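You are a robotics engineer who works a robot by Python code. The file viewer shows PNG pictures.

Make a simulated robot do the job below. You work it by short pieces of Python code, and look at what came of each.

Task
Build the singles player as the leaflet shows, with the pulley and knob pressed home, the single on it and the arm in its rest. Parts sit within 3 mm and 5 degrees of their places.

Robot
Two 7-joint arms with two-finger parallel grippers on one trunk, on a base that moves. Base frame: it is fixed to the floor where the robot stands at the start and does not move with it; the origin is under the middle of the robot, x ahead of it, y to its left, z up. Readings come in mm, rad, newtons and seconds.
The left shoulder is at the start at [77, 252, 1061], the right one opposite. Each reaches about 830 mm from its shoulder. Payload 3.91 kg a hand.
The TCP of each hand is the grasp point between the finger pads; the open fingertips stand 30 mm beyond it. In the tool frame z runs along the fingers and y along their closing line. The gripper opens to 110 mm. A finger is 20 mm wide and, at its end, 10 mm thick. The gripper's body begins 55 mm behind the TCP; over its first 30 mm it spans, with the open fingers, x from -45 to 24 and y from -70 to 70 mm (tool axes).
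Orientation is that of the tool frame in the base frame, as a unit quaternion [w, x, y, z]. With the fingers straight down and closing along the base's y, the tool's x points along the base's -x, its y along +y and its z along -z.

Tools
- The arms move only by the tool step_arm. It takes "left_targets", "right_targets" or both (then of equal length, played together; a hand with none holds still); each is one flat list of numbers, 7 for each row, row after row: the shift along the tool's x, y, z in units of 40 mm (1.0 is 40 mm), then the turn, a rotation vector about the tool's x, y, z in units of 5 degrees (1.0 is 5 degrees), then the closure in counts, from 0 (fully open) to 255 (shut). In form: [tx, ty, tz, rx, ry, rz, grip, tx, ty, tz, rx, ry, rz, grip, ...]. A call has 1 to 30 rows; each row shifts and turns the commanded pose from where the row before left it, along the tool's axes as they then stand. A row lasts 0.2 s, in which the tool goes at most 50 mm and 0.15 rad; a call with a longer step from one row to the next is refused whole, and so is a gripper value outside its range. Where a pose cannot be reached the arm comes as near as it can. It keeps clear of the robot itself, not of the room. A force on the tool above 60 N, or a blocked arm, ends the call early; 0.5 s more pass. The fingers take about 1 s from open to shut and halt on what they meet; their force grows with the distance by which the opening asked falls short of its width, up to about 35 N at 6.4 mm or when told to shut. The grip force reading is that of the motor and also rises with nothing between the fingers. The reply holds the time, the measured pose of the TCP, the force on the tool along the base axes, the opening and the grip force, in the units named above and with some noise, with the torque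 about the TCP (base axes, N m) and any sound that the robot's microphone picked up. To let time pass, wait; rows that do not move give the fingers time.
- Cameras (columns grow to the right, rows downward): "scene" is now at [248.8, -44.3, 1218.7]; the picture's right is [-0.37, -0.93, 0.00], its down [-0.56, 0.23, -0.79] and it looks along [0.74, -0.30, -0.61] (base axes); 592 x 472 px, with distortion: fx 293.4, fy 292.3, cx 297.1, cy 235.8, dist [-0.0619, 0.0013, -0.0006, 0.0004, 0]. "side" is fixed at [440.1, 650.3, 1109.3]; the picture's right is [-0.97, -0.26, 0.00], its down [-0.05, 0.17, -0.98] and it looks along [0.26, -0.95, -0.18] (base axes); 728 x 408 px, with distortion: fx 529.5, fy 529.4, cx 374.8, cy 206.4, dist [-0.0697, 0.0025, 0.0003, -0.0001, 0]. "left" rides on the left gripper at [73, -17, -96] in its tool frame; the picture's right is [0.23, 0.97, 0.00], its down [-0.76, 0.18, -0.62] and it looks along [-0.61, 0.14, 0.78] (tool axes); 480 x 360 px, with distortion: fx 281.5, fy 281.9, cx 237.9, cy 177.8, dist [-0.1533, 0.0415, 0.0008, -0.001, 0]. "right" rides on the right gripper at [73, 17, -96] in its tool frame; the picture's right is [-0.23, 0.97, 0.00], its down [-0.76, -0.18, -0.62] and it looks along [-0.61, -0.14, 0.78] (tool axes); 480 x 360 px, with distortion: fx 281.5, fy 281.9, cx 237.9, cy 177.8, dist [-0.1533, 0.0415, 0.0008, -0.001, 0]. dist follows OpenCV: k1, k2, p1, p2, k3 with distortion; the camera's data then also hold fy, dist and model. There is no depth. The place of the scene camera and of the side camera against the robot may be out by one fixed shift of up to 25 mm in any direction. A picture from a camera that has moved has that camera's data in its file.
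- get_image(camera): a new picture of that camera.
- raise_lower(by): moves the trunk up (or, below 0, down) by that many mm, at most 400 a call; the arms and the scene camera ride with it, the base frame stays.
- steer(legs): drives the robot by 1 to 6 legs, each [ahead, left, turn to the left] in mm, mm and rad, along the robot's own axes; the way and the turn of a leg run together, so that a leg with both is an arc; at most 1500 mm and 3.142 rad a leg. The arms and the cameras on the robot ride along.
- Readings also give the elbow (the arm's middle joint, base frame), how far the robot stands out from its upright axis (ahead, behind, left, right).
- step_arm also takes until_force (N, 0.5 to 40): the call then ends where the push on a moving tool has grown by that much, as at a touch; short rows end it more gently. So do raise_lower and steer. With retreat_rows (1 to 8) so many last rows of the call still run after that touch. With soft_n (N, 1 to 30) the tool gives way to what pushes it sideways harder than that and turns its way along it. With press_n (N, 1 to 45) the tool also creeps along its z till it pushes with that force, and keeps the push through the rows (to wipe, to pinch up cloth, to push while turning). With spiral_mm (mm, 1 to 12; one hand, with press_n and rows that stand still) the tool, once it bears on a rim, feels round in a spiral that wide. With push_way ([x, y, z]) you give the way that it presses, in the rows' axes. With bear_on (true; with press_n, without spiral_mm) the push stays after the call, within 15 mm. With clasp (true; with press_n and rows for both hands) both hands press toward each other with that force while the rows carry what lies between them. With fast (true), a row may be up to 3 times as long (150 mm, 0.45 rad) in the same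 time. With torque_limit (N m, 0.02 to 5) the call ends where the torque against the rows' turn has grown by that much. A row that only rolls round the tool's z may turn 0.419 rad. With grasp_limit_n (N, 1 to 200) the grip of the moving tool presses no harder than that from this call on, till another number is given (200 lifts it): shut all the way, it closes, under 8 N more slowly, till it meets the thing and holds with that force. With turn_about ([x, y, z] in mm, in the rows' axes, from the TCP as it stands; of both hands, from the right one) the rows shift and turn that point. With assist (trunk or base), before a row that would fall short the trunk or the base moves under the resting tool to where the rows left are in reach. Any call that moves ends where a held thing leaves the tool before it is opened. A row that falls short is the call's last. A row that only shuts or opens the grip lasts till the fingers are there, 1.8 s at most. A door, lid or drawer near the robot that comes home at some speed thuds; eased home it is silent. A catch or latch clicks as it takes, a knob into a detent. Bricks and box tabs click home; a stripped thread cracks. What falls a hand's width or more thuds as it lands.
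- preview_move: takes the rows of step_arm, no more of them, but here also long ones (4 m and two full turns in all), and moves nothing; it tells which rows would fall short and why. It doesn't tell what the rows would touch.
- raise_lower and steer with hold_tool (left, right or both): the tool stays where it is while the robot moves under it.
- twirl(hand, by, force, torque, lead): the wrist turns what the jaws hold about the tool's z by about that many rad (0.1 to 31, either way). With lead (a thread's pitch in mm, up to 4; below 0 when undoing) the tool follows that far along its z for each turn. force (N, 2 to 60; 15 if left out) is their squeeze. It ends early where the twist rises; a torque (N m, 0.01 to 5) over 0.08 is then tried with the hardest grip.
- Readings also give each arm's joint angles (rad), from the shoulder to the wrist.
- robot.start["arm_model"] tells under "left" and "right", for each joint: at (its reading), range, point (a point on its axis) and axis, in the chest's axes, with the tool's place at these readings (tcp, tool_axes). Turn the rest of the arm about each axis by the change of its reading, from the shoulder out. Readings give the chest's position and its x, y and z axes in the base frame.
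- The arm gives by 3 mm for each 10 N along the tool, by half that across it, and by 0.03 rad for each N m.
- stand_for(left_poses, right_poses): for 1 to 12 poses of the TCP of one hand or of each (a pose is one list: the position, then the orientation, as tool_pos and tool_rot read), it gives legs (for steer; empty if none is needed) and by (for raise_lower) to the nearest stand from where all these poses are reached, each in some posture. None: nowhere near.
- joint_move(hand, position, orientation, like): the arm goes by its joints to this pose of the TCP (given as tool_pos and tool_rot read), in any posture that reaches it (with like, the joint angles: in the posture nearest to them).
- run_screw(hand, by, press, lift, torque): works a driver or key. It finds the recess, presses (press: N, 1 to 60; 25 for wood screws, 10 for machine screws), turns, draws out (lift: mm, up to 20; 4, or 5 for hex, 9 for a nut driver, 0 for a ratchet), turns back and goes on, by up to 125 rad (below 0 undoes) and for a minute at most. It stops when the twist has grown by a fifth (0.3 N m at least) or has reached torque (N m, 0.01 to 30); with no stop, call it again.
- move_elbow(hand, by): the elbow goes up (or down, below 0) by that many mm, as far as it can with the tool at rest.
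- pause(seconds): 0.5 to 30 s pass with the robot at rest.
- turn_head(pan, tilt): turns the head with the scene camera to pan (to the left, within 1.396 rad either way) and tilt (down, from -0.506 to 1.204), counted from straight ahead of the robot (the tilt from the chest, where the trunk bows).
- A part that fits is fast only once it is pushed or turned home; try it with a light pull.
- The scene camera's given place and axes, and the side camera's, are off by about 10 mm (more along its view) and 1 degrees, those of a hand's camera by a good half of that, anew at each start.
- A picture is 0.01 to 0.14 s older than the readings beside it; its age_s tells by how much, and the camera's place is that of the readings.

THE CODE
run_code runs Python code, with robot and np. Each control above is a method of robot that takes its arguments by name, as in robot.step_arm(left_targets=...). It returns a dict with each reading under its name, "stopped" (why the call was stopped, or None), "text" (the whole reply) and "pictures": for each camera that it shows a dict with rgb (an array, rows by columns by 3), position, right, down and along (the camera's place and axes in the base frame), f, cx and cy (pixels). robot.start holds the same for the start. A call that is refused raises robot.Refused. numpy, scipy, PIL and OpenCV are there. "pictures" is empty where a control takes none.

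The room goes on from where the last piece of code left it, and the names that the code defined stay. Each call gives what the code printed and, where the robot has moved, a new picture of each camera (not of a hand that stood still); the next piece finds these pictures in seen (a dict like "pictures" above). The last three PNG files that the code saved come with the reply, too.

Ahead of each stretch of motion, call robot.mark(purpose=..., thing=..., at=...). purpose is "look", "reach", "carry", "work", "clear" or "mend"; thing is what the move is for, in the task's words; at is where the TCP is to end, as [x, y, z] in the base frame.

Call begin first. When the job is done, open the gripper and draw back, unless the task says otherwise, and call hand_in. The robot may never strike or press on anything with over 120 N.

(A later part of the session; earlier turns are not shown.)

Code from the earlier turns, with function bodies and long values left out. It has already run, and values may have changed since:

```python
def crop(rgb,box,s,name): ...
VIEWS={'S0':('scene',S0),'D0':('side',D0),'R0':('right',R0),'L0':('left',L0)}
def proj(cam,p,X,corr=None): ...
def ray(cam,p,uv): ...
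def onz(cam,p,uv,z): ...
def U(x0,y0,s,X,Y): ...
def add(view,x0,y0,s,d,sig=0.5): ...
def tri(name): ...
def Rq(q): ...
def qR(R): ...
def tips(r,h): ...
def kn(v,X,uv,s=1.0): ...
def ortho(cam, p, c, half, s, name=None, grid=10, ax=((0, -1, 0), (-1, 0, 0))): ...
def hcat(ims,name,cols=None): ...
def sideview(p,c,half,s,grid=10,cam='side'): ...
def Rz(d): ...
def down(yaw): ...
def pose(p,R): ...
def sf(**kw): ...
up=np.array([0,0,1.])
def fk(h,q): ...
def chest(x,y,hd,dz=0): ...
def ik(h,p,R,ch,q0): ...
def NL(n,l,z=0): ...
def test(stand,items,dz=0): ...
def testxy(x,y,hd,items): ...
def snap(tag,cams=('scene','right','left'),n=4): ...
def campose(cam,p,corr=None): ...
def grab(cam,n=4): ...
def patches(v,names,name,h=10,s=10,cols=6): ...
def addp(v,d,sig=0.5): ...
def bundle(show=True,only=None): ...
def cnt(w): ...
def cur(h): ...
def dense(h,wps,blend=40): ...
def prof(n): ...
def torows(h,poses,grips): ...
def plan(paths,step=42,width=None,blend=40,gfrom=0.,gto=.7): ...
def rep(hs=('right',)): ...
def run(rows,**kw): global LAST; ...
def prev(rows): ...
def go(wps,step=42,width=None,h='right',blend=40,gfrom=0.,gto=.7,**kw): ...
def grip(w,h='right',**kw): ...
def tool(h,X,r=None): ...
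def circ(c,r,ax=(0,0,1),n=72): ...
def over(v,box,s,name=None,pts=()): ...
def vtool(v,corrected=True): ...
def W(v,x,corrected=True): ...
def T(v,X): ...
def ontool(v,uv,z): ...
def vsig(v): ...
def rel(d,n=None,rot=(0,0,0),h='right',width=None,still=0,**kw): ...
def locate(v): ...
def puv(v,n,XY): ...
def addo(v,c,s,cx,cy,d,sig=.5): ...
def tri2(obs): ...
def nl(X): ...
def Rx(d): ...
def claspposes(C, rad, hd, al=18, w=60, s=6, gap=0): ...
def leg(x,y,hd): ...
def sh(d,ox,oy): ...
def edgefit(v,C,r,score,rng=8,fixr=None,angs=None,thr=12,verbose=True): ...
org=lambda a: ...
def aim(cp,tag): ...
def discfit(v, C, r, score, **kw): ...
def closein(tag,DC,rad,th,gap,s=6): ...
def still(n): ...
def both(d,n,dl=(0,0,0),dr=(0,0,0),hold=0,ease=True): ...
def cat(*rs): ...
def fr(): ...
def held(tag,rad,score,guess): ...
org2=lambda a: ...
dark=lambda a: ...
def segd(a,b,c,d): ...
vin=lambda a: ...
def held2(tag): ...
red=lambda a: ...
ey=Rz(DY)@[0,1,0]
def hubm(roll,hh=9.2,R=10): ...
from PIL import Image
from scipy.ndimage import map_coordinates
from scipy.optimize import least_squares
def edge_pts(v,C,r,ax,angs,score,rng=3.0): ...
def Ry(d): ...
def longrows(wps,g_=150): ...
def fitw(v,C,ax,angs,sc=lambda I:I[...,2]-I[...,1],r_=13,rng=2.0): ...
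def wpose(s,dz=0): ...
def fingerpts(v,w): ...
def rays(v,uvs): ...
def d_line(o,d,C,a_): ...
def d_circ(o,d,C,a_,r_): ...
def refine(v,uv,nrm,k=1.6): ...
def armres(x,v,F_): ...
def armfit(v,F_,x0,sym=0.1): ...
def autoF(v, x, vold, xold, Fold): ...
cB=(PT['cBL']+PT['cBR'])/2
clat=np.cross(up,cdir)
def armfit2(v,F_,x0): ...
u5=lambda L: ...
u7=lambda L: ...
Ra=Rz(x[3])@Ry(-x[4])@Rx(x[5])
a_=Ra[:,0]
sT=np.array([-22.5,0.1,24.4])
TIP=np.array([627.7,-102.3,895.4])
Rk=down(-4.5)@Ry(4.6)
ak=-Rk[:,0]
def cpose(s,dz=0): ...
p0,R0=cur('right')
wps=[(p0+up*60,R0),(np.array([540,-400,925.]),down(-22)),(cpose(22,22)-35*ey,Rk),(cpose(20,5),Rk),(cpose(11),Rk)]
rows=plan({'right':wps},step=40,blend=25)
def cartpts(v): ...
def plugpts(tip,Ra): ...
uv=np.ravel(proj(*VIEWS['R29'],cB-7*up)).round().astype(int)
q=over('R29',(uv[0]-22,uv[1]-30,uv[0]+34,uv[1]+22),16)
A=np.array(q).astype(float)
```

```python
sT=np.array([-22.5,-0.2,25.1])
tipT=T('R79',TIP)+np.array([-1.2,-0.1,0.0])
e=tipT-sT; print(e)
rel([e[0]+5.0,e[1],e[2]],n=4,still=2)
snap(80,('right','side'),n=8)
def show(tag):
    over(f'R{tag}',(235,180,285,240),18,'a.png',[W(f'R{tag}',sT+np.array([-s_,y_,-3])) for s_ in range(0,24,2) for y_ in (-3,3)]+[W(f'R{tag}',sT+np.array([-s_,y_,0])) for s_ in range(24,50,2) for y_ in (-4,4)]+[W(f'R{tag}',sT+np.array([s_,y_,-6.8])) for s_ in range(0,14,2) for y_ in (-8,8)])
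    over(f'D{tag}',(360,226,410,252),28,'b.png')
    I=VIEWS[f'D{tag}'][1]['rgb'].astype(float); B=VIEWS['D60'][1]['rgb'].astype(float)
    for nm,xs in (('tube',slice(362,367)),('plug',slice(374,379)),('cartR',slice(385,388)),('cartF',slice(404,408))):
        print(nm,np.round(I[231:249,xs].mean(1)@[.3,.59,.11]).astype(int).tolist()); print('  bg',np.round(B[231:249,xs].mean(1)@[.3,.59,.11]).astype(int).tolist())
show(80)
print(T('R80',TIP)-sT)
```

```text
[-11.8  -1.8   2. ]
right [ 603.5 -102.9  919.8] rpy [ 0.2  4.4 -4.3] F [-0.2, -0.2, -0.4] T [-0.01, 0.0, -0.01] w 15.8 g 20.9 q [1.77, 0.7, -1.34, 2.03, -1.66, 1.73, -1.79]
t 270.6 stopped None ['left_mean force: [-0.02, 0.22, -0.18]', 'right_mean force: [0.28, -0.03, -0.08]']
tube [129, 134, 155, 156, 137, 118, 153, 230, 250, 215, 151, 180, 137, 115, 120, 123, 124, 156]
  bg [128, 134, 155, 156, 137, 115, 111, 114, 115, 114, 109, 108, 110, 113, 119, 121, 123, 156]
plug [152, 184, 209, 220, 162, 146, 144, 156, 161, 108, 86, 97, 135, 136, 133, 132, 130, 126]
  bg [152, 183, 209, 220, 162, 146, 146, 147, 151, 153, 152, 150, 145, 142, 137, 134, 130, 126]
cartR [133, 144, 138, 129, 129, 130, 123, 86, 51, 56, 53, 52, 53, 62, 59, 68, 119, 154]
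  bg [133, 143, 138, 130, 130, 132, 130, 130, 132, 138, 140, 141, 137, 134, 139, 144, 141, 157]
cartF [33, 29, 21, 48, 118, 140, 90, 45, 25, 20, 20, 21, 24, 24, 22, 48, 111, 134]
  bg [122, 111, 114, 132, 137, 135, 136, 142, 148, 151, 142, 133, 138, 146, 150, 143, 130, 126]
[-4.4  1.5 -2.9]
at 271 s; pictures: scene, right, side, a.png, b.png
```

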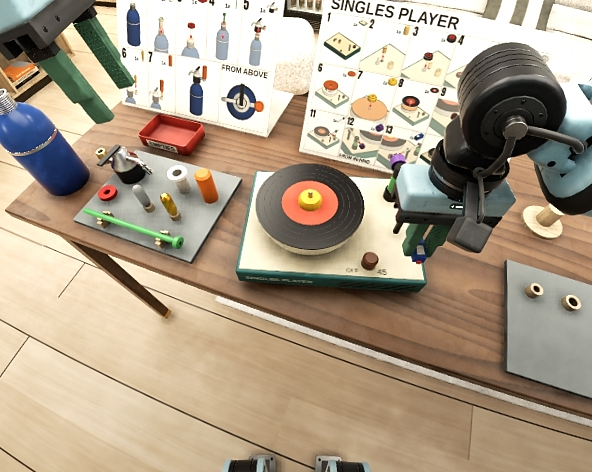

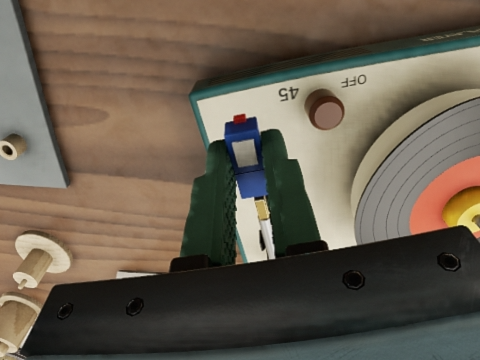

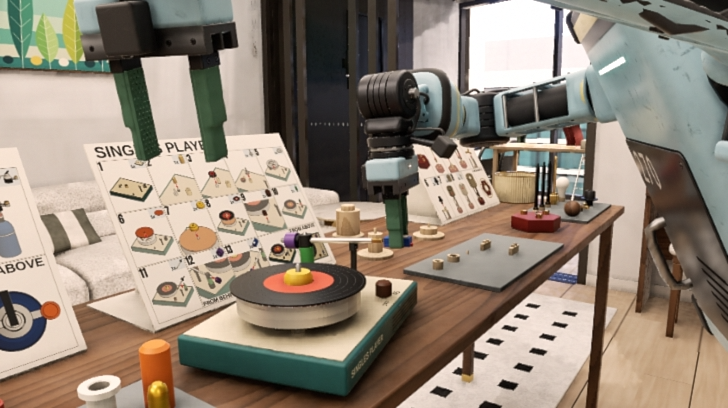

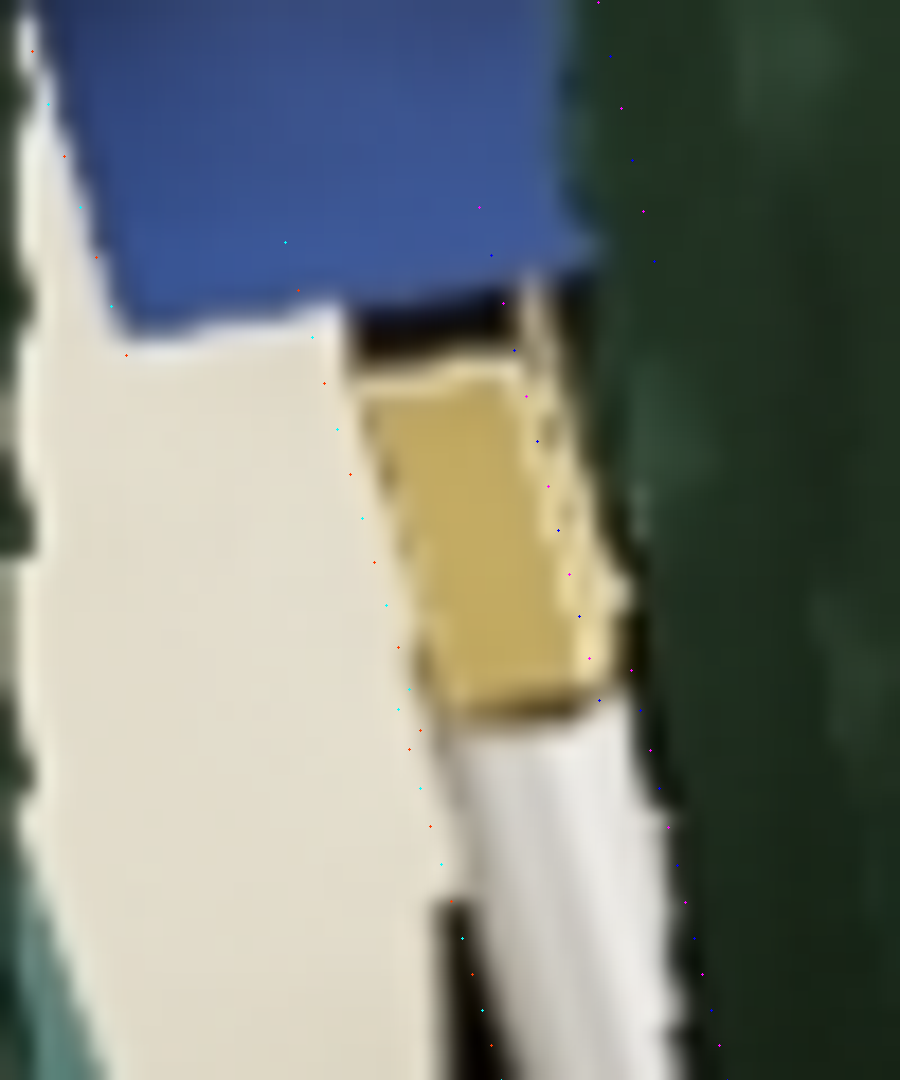

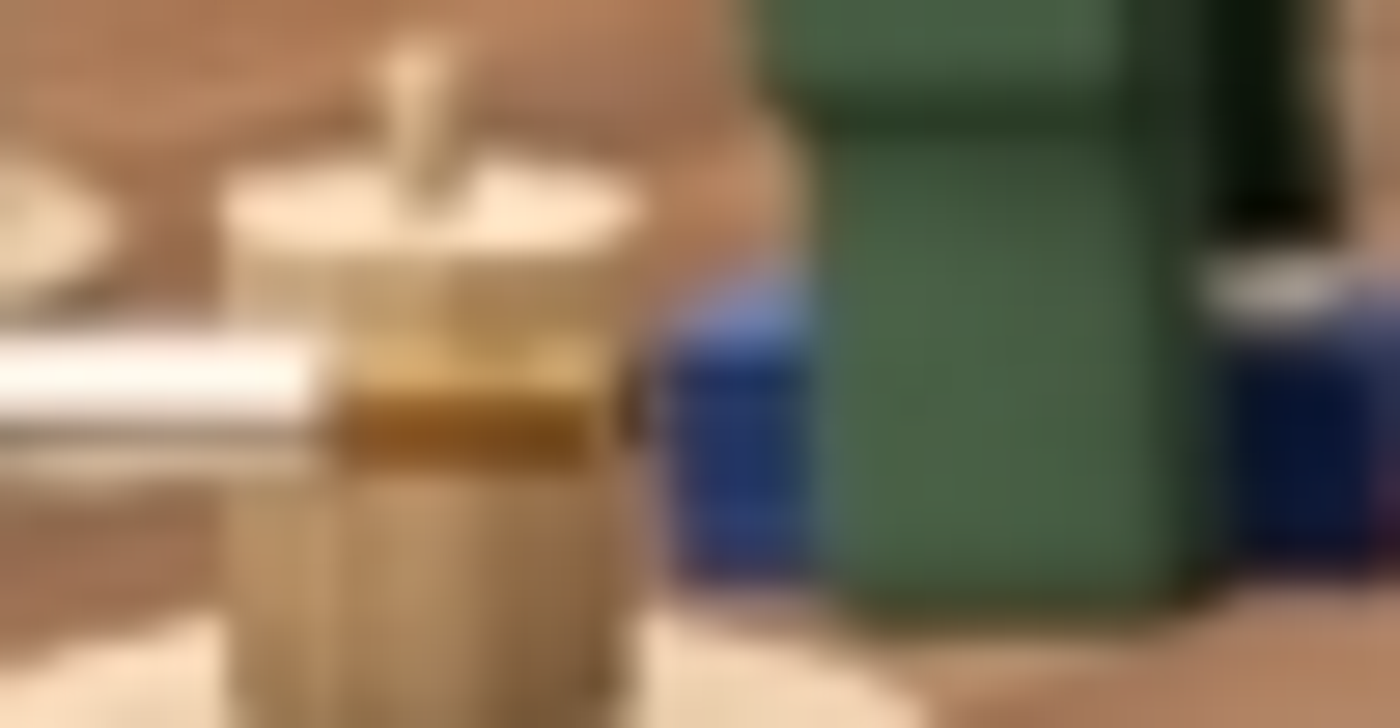

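```python
def prof(v,xs,ys,z_):
    cam,pic=VIEWS[v]; I=pic['rgb'].astype(float); out=[]
    for x_ in xs:
        uv=np.array([np.ravel(proj(cam,pic,W(v,np.array([x_,y_,z_])))) for y_ in ys])
        out.append(np.stack([map_coordinates(I[...,c],[uv[:,1],uv[:,0]],order=3) for c in range(3)],1))
    return np.mean(out,0)
ys=np.arange(-10,7.01,0.25)
from PIL import ImageDraw
def plotp(P,name):
    im=Image.new('RGB',(1380,330*len(P)),'white'); dr=ImageDraw.Draw(im)
    for k,(nm,ys,Q) in enumerate(P):
        for y_ in range(int(ys[0]),int(ys[-1])+1): dr.line([(10+(y_-ys[0])*80,330*k+20),(10+(y_-ys[0])*80,330*k+320)],fill=(200,200,200)); dr.text((12+(y_-ys[0])*80,330*k+10),str(y_),fill='black')
        dr.text((2,330*k),nm,fill='black')
        for c,col in enumerate(('red','green','blue')): dr.line([(10+(y_-ys[0])*80,330*k+320-q*1.15) for y_,q in zip(ys,Q[:,c])],fill=col,width=2)
    im.save(name)
plotp([('cart',ys,prof('R80',np.arange(-21,-14,.5),ys,18.3)),('plug top',ys,prof('R80',np.arange(-41,-31,.5),ys,20.8)),('plug end',ys,np.mean([prof('R80',[-27.0],ys,z_) for z_ in (22,22.5,23)],0)),('tube',ys,prof('R80',np.arange(-55,-50,.5),ys,23.8))],'a.png')
plotp([('cart front',np.arange(-10,10.01,.25)*0.8,prof('R80',np.arange(11,15,.5),np.arange(-10,10.01,.25),18.7)),('label',np.arange(-8,8.01,.25),prof('R80',np.arange(6,10,.5),np.arange(-8,8.01,.25),18.3)),('label',np.arange(-8,8.01,.25),prof('R80',np.arange(-1,3,.5),np.arange(-8,8.01,.25),18.3))],'b.png')
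```

```text
at 271 s; pictures: a.png, b.png
```

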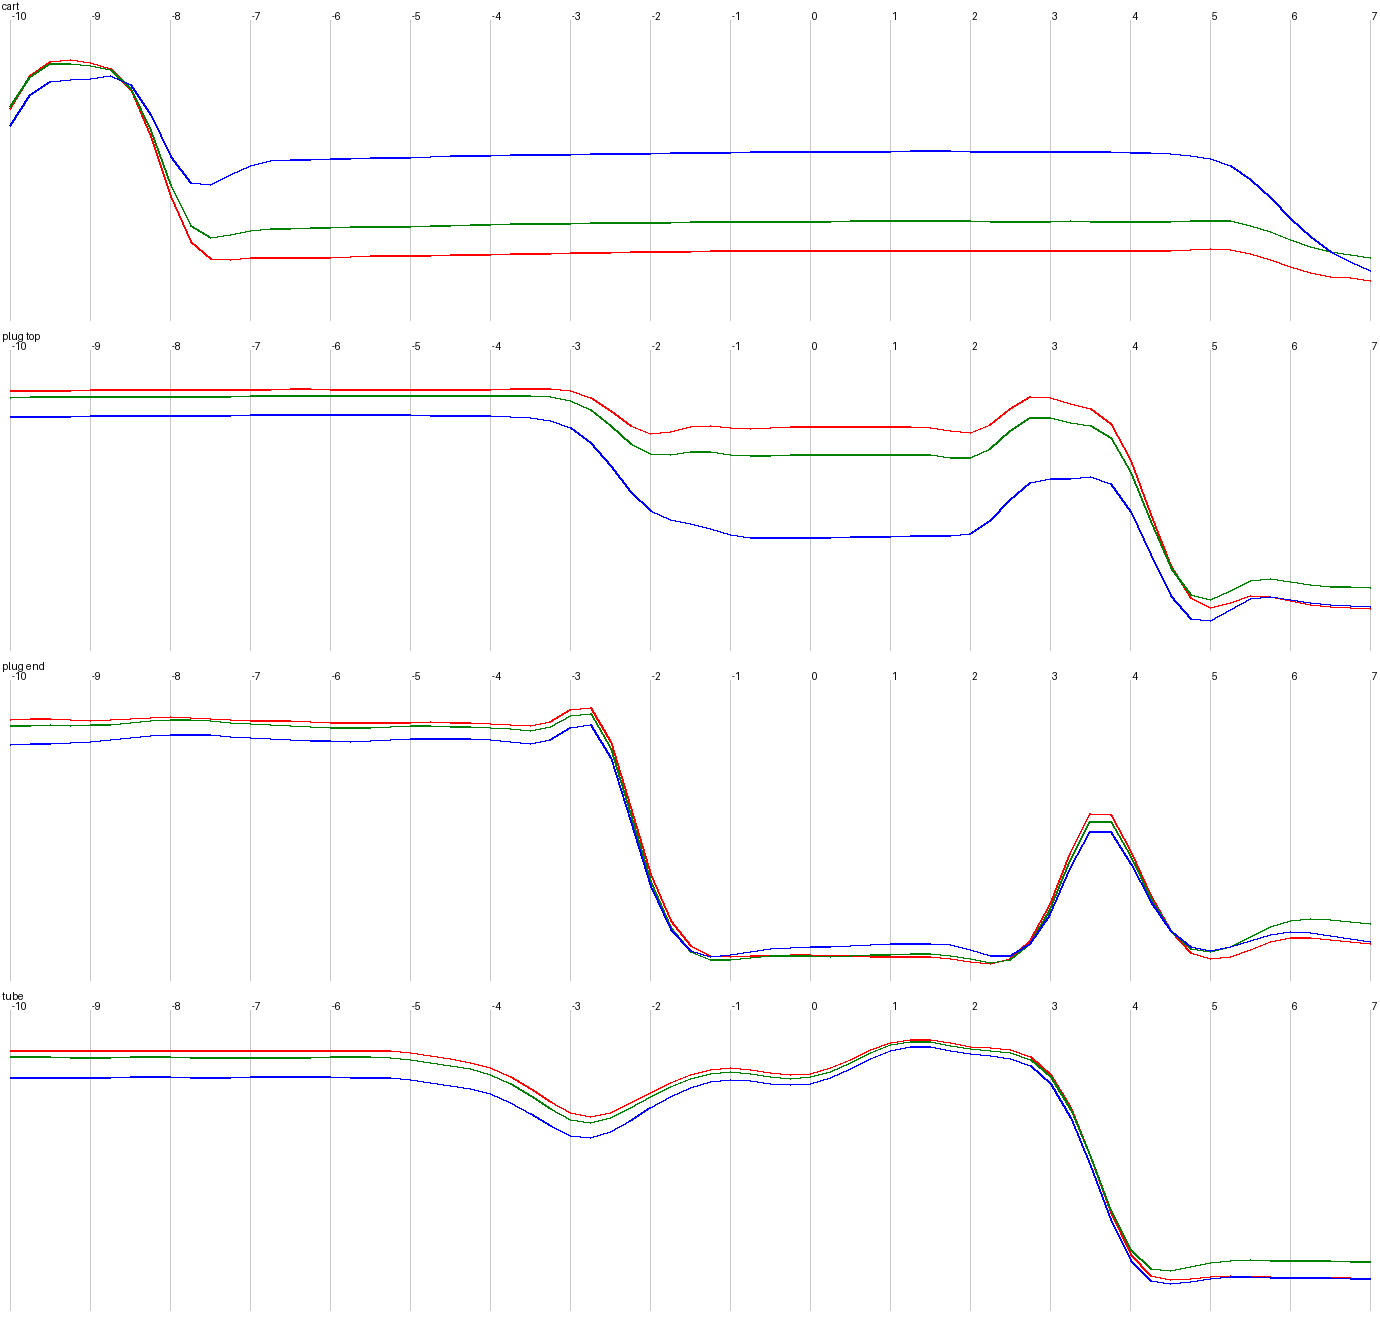

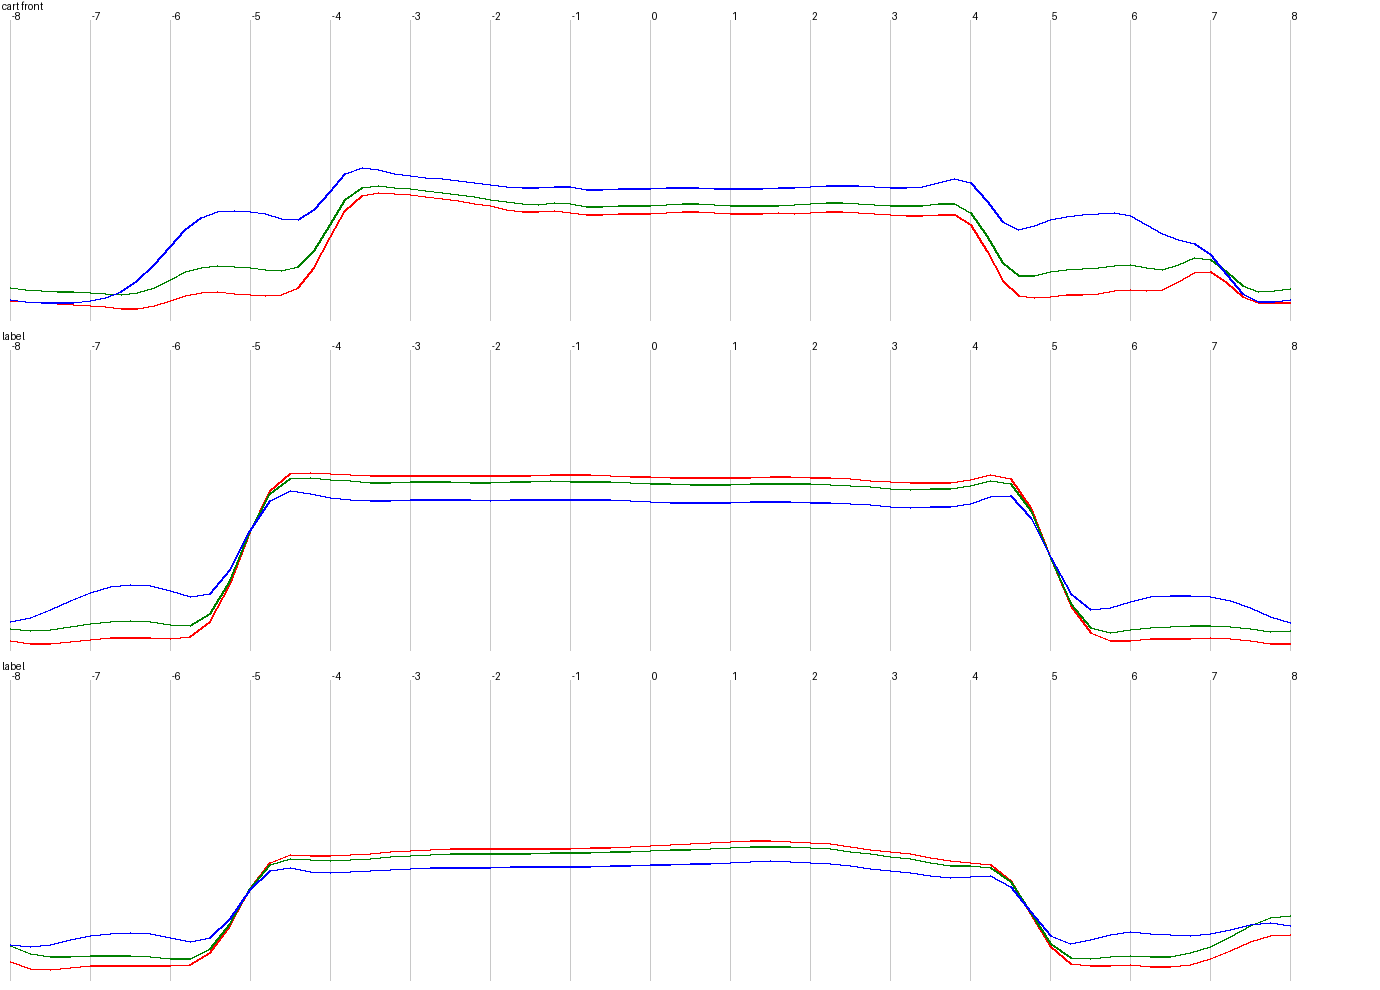

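```python
rel([-1.8,0.65,-1.2],n=2,still=2)
snap(81,('right','side'),n=8)
def shiftD(v,v0,box):
    A=(VIEWS[v0][1]['rgb'].astype(float)); B=(VIEWS[v][1]['rgb'].astype(float))
    yy,xx=np.mgrid[box[1]:box[3],box[0]:box[2]]
    from scipy.ndimage import gaussian_filter
    A=gaussian_filter(A,(0.7,0.7,0)); B=gaussian_filter(B,(0.7,0.7,0))
    f=lambda s:np.concatenate([(map_coordinates(B[...,c],[yy+s[1],xx+s[0]],order=3)*s[2]-A[yy,xx,c]).ravel() for c in range(3)])
    best=min((least_squares(f,[sx,0,1],loss='soft_l1',f_scale=3) for sx in (0,-2,-4)),key=lambda s:s.cost)
    return np.round(best.x,2).tolist()
def show(tag,zp=25.1,xt=-25.5):
    over(f'R{tag}',(235,180,285,240),10,None).save('t.png')
    sheet=Image.new('RGB',(1700,620)); sheet.paste(over(f'R{tag}',(235,180,285,240),10),(0,0)); sheet.paste(over(f'D{tag}',(360,226,410,252),23),(510,0)); sheet.save('b.png')
    I=VIEWS[f'D{tag}'][1]['rgb'].astype(float)
    for nm,xs in (('tube',slice(362,367)),('plug',slice(374,379)),('cartR',slice(384,387)),('cartF',slice(403,407))):
        print(nm,np.round(I[231:249,xs].mean(1)@[.3,.59,.11]).astype(int).tolist())
    ys=np.arange(-10,7.01,0.25)
    plotp([('plug top',ys,prof(f'R{tag}',np.arange(xt-13,xt-4,.5),ys,zp-3)),('tube',ys,prof(f'R{tag}',np.arange(xt-28,xt-22,.5),ys,zp))],'a.png')
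show(81)
print(shiftD('D81','D80',(385,226,412,249)),shiftD('D81','D80',(372,165,412,195)))
print(shiftD('D80','D79',(389,224,416,247)),shiftD('D80','D79',(376,163,416,193)))
```

```text
right [ 605.9 -102.9  919.9] rpy [ 0.1  4.4 -4.4] F [0.5, 0.0, 0.1] T [-0.01, 0.02, 0.03] w 15.8 g 21.9 q [1.77, 0.69, -1.34, 2.02, -1.66, 1.73, -1.79]
t 271.5 stopped None ['left_mean force: [0.22, 0.12, 0.17]', 'right_mean force: [0.04, -0.15, 0.4]']
tube [128, 134, 154, 156, 137, 118, 153, 230, 250, 215, 151, 180, 137, 115, 120, 123, 124, 156]
plug [152, 184, 209, 220, 161, 145, 143, 155, 156, 104, 82, 95, 136, 136, 133, 132, 129, 126]
cartR [117, 133, 133, 126, 122, 119, 112, 85, 58, 57, 54, 54, 53, 54, 51, 65, 121, 169]
cartF [61, 54, 52, 62, 97, 116, 88, 54, 31, 25, 25, 26, 26, 26, 24, 43, 98, 130]
[-2.06, 0.03, 1.0] [-2.02, 0.04, 1.01]
[-3.9, 2.02, 1.02] [-4.19, 2.74, 0.99]
at 272 s; pictures: scene, side, t.png, b.png, a.png
```

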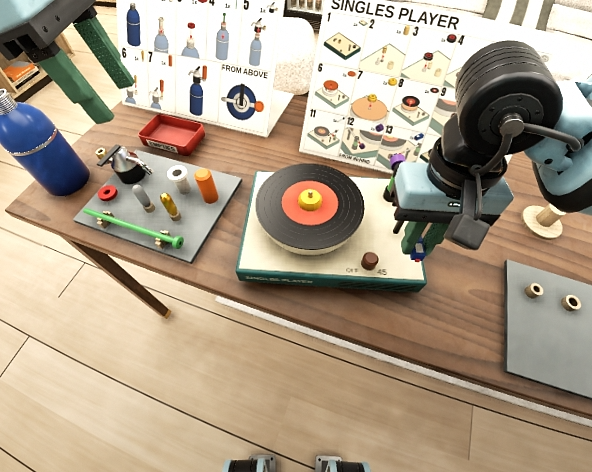

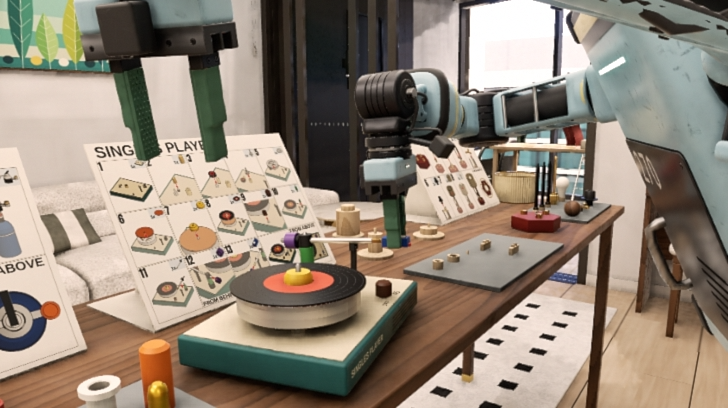

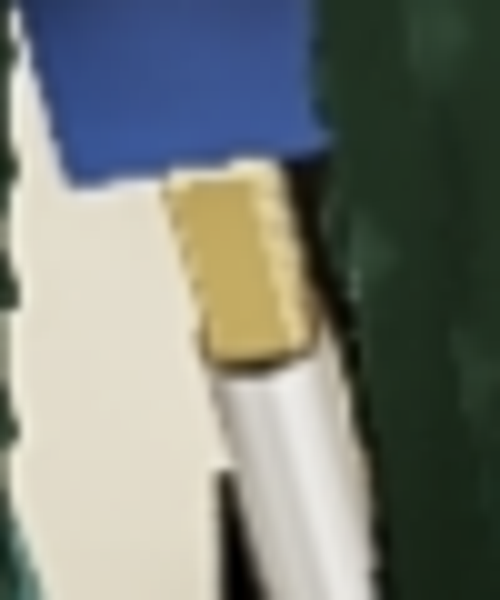

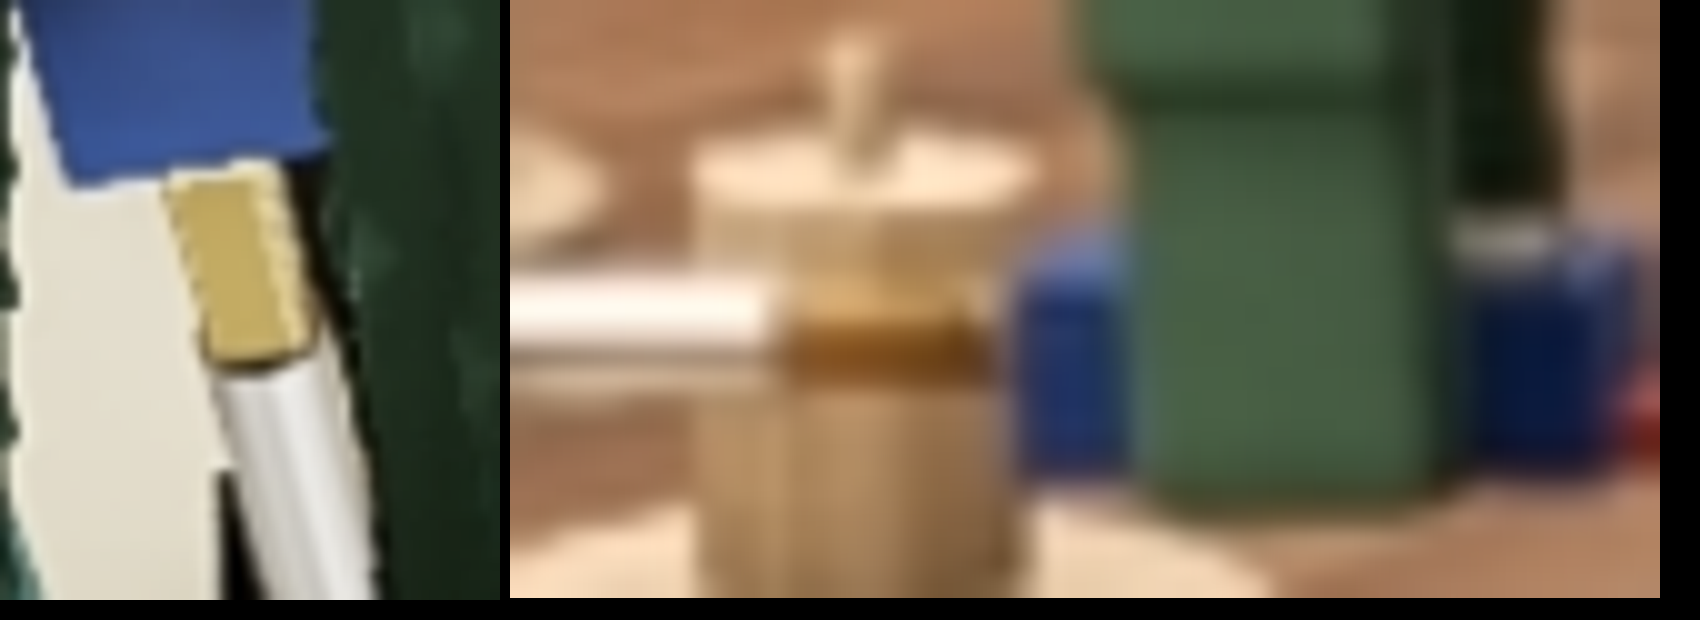

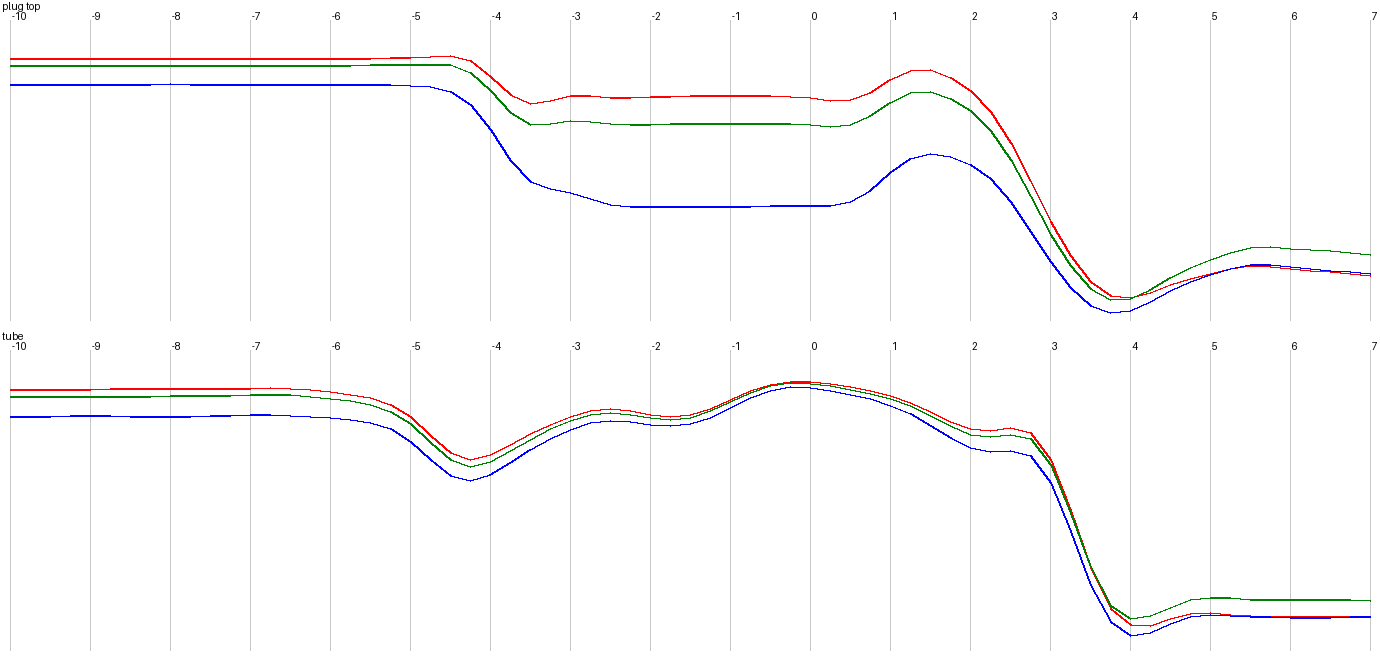

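```python
import time
def plugy(v,zp=25.1,xt=-25.):
    ys=np.arange(-8,2.01,0.1); Q=prof(v,np.arange(xt-12,xt-4,1.),ys,zp-3)[:,2]
    hi=Q[:12].mean(); k=np.argmax(Q<hi-48); return ys[k-1]+0.1*(Q[k-1]-(hi-48))/(Q[k-1]-Q[k])+2.95
print(plugy('R80',23.8,-27),plugy('R81',24.1))
for i in range(4):
    snap(200+i,('right','side'),n=2)
    time.sleep(0.3)
for i in range(4):
    print(shiftD(f'D{200+i}','D81',(383,226,410,249)),round(plugy(f'R{200+i}',24.1),2),np.round(VIEWS[f'R{200+i}'][1]['position'],1))
```

```text
0.6413721421105603 -0.8092659227703418
[-0.0, -0.0, 1.0] -0.83 [ 542.5  -78.1 1022.2]
[0.0, -0.0, 1.0] -0.8 [ 542.5  -78.1 1022.2]
[0.0, -0.0, 1.0] -0.81 [ 542.5  -78.1 1022.2]
[0.0, 0.0, 1.0] -0.79 [ 542.5  -78.1 1022.2]
at 272 s; pictures: none, as the robot has not moved
```

```python
for i in range(4):
    q=robot.pause(seconds=0.7)
    snap(200+i,('right','side'),n=2)
    print(q['time_s'],shiftD(f'D{200+i}','D81',(383,226,410,249)),round(plugy(f'R{200+i}',24.1),2),q['right_tool_pos'],np.round(VIEWS[f'R{200+i}'][1]['position'],1),q['right_joint angles'],q['chest position'])
```

```text
272.2 [0.11, -0.01, 1.0] -0.97 [605.8, -102.8, 919.9] [ 542.4  -78.  1022.2] [1.768, 0.691, -1.337, 2.018, -1.655, 1.728, -1.791] [227.0, 64.2, 1146.5]
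272.9 [0.09, 0.01, 1.0] -0.97 [605.8, -102.8, 919.9] [ 542.4  -78.  1022.2] [1.768, 0.691, -1.337, 2.018, -1.655, 1.728, -1.791] [227.0, 64.2, 1146.5]
273.6 [0.09, 0.02, 1.0] -0.93 [605.8, -102.8, 919.9] [ 542.4  -78.  1022.2] [1.768, 0.691, -1.337, 2.018, -1.655, 1.728, -1.791] [227.0, 64.2, 1146.5]
274.3 [0.08, 0.01, 1.0] -0.94 [605.8, -102.8, 919.9] [ 542.4  -78.  1022.2] [1.768, 0.691, -1.337, 2.018, -1.655, 1.728, -1.791] [227.0, 64.2, 1146.5]
at 274 s; pictures: scene, side
```

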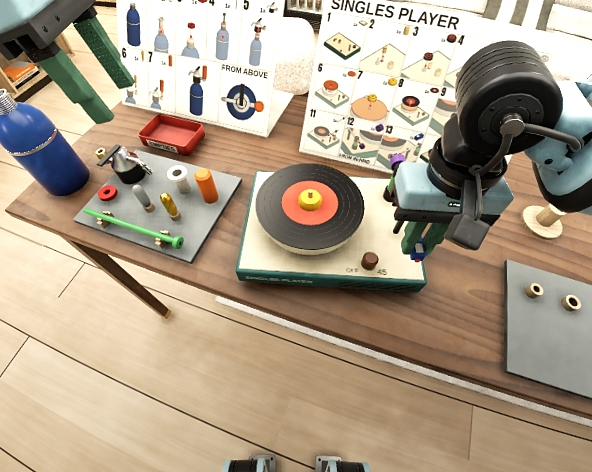

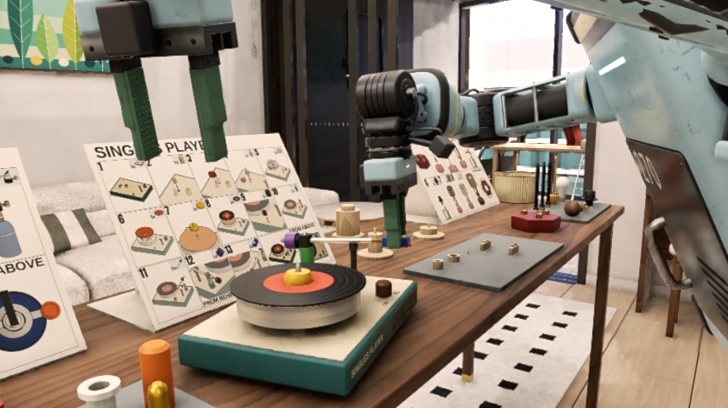

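```python
rel([0,-0.8,-1.0],n=1,still=3)
def meas(tag):
    snap(tag,('right','side'),n=4)
    s=shiftD(f'D{tag}','D80',(386,226,412,249))
    zp=24.5
    for it in range(3):
        y=plugy(f'R{tag}',zp)-0.1; dy=0.54-y          # hand moved left by dy since view 80
        upm=-(s[1]-dy*0.144)*1.52; zp=23.8+upm
    ax=(-s[0]*1.52-0.31*dy)/0.95
    print(f'view {tag}: plug minus socket: y {y+0.2:.2f}  z {zp-25.1:.2f}  gap {4.5-ax:.2f}',s)
    return np.array([-(4.5-ax),y+0.2,zp-25.1])
e=meas(82)
```

```text
right [ 606.3 -101.4  922.4] rpy [ 0.2  4.5 -4.2] F [0.2, 1.0, 0.5] T [0.01, 0.04, -0.04] w 15.8 g 21.4 q [1.77, 0.7, -1.34, 2.02, -1.65, 1.73, -1.79]
t 275.2 stopped None ['left_mean force: [0.07, -0.02, 0.02]', 'right_mean force: [0.17, -0.16, 0.22]']
view 82: plug minus socket: y 0.20  z 0.49  gap 1.70 [-1.86, -1.1, 0.98]
at 275 s; pictures: scene, side
```

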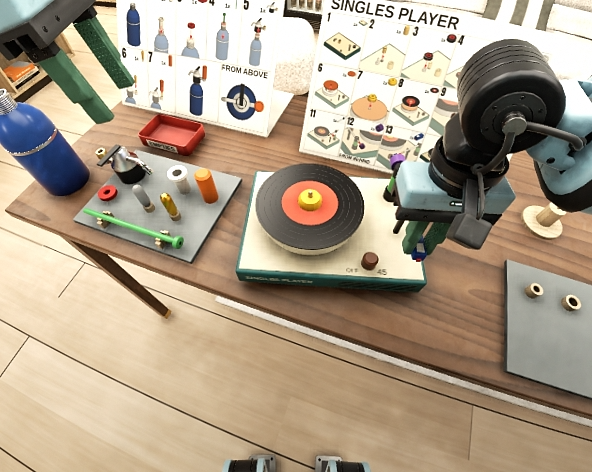

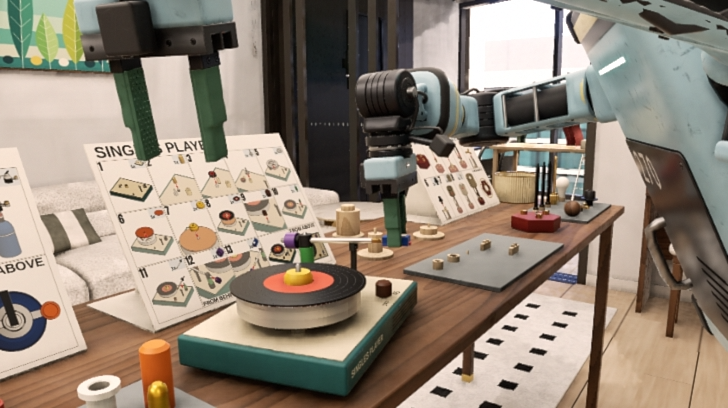

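```python
rows=[[-0.7/40,0.22/40,0.48/40,0,0,0,255]]
for s_ in [1.2,1.2,1.2,1.2,1.5,2,2,2,2,1.5,1.2,1.2,1.2,1.2]:
    rows.append([-s_/40,0,0,0,0,0,255])
LAST=robot.step_arm(right_targets=[float(q) for row in rows for q in row],until_force=3.0)
rep()
snap(83,('right','side'),n=4)
sheet=Image.new('RGB',(1700,1100)); sheet.paste(over('R83',(225,170,295,265),7),(0,0)); sheet.paste(over('D83',(360,226,410,252),23),(510,0)); sheet.paste(over('D83',(275,222,415,262),11),(0,670)); sheet.save('b.png')
```

```text
right [ 625.7 -103.5  920.5] rpy [ 0.2  4.6 -4.2] F [-1.0, -0.2, -0.5] T [0.01, 0.02, 0.07] w 15.8 g 21.9 q [1.78, 0.67, -1.34, 1.95, -1.66, 1.73, -1.84]
t 278.9 stopped stopped in row 15 (right hand): the force on the tool changed by as much as was asked; the commanded pose now lies on the row's line, as far along as the tool got ["stopped in row 15 (right hand): the force on the tool changed by as much as was asked; the commanded pose now lies on the row's line, as far along as the tool got"]
at 279 s; pictures: scene, right, side, b.png
```

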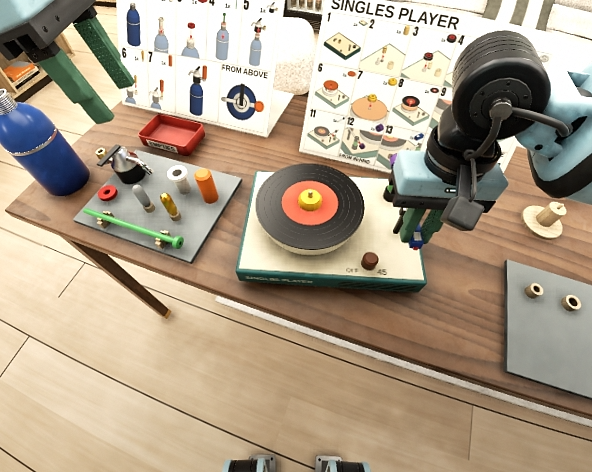

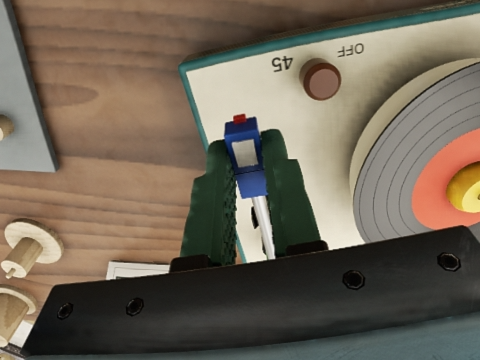

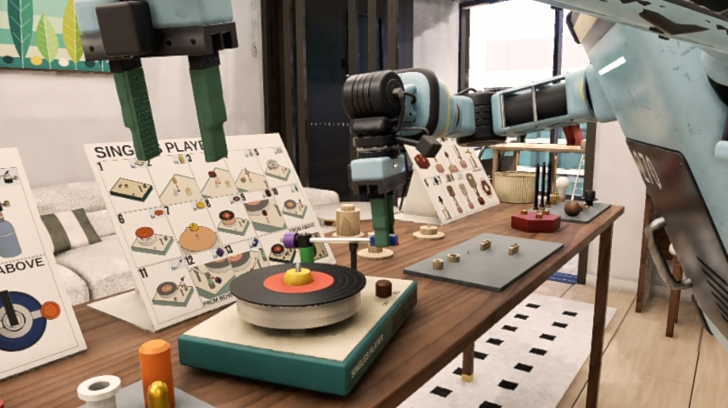

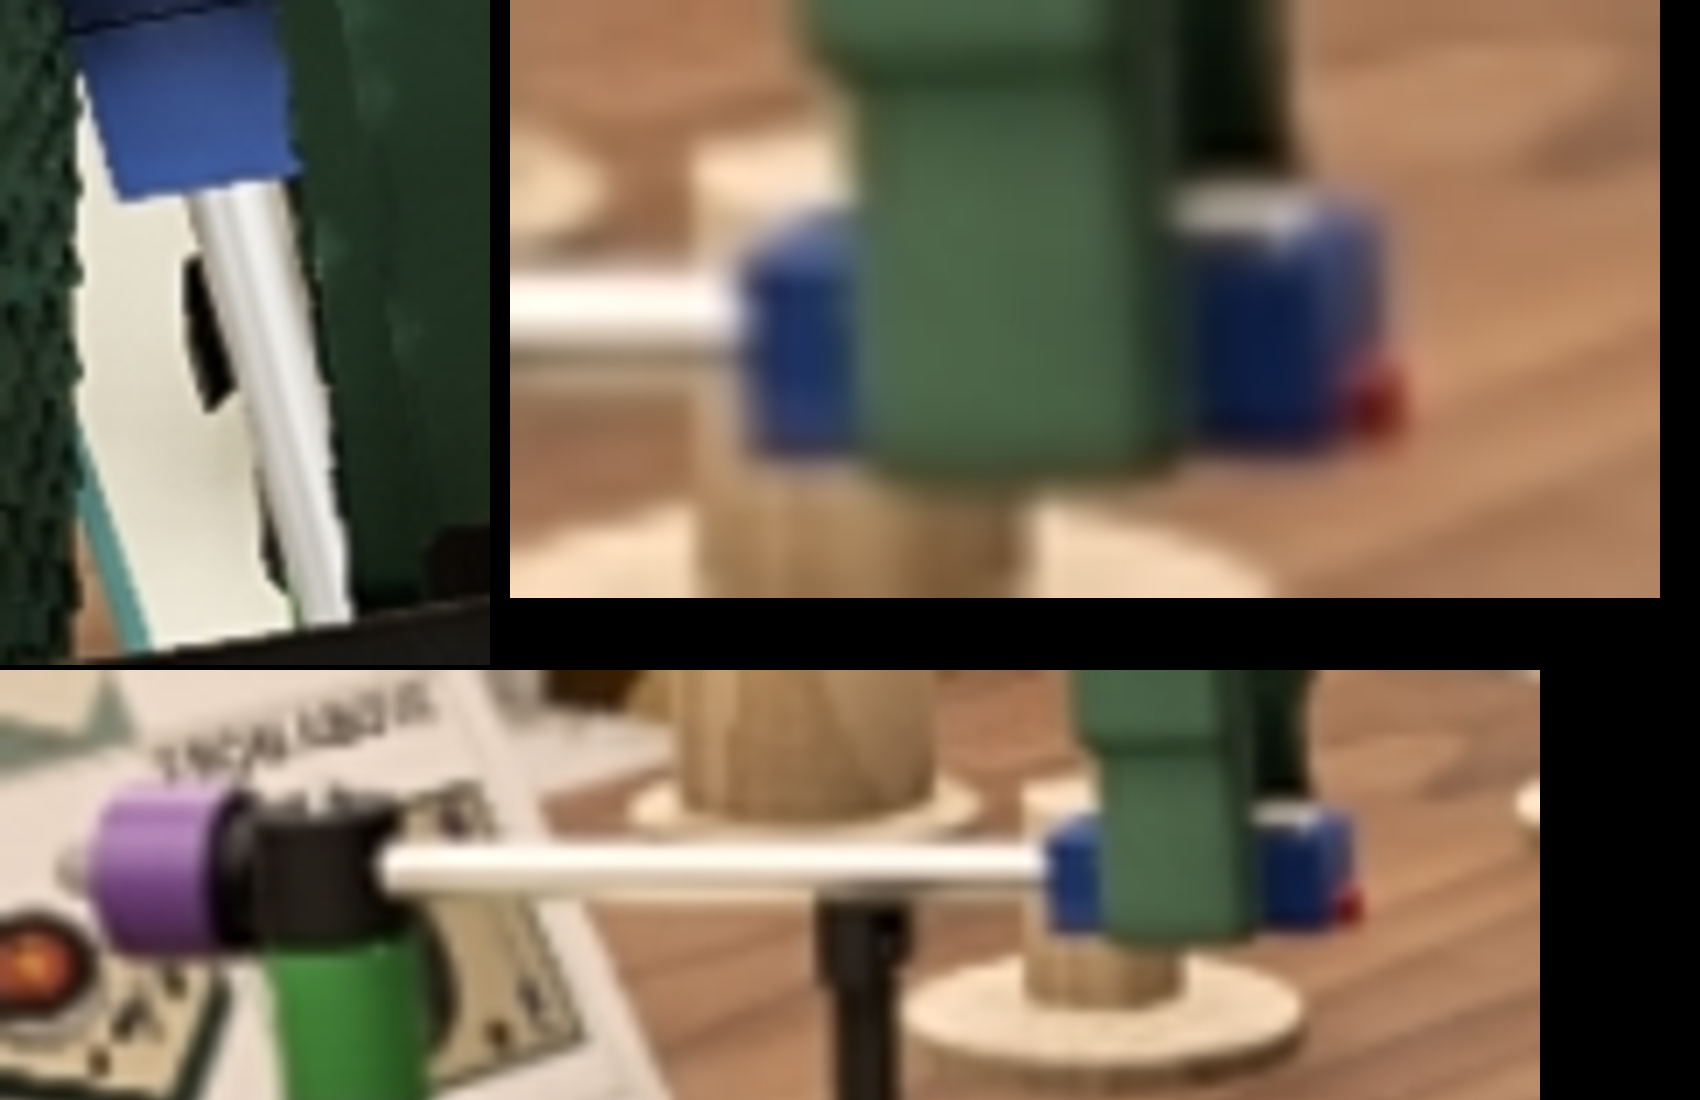

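```python
piv=sT+np.array([-(112+8),0,33])     # pivot in tool axes: rear edge of the pillar's shoulder
ang=-4.4
dT=piv-Ry(ang)@piv+np.array([0,0.9,0]); print(dT)
p0,R0=cur('right')
robot.mark(purpose='carry',thing='tone arm into its rest',at=(p0+R0@dT).tolist())
rel(dT,n=6,rot=(0,ang,0),until_force=3)
robot.pause(seconds=0.5)
snap(84,('right','side'),n=4)
sheet=Image.new('RGB',(1700,1400)); sheet.paste(over('R84',(225,170,295,265),5),(0,0)); sheet.paste(over('D84',(360,230,410,256),18),(510,0)); sheet.paste(over('D84',(275,222,415,262),11),(0,490)); sheet.paste(over('D67',(275,222,415,262),11),(0,940)); sheet.save('b.png')
```

```text
[ 4.   0.9 11.1]
right [ 622.9 -103.3  913.1] rpy [ 0.3  1.4 -4.2] F [-2.2, 0.2, 1.0] T [-0.02, -0.01, 0.03] w 15.8 g 21.3 q [1.76, 0.69, -1.35, 1.99, -1.72, 1.7, -1.82]
t 280.5 stopped stopped in row 6 (right hand): the force on the tool changed by as much as was asked; the commanded pose now lies on the row's line, as far along as the tool got ["stopped in row 6 (right hand): the force on the tool changed by as much as was asked; the commanded pose now lies on the row's line, as far along as the tool got"]
at 282 s; pictures: scene, right, side, b.png
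```

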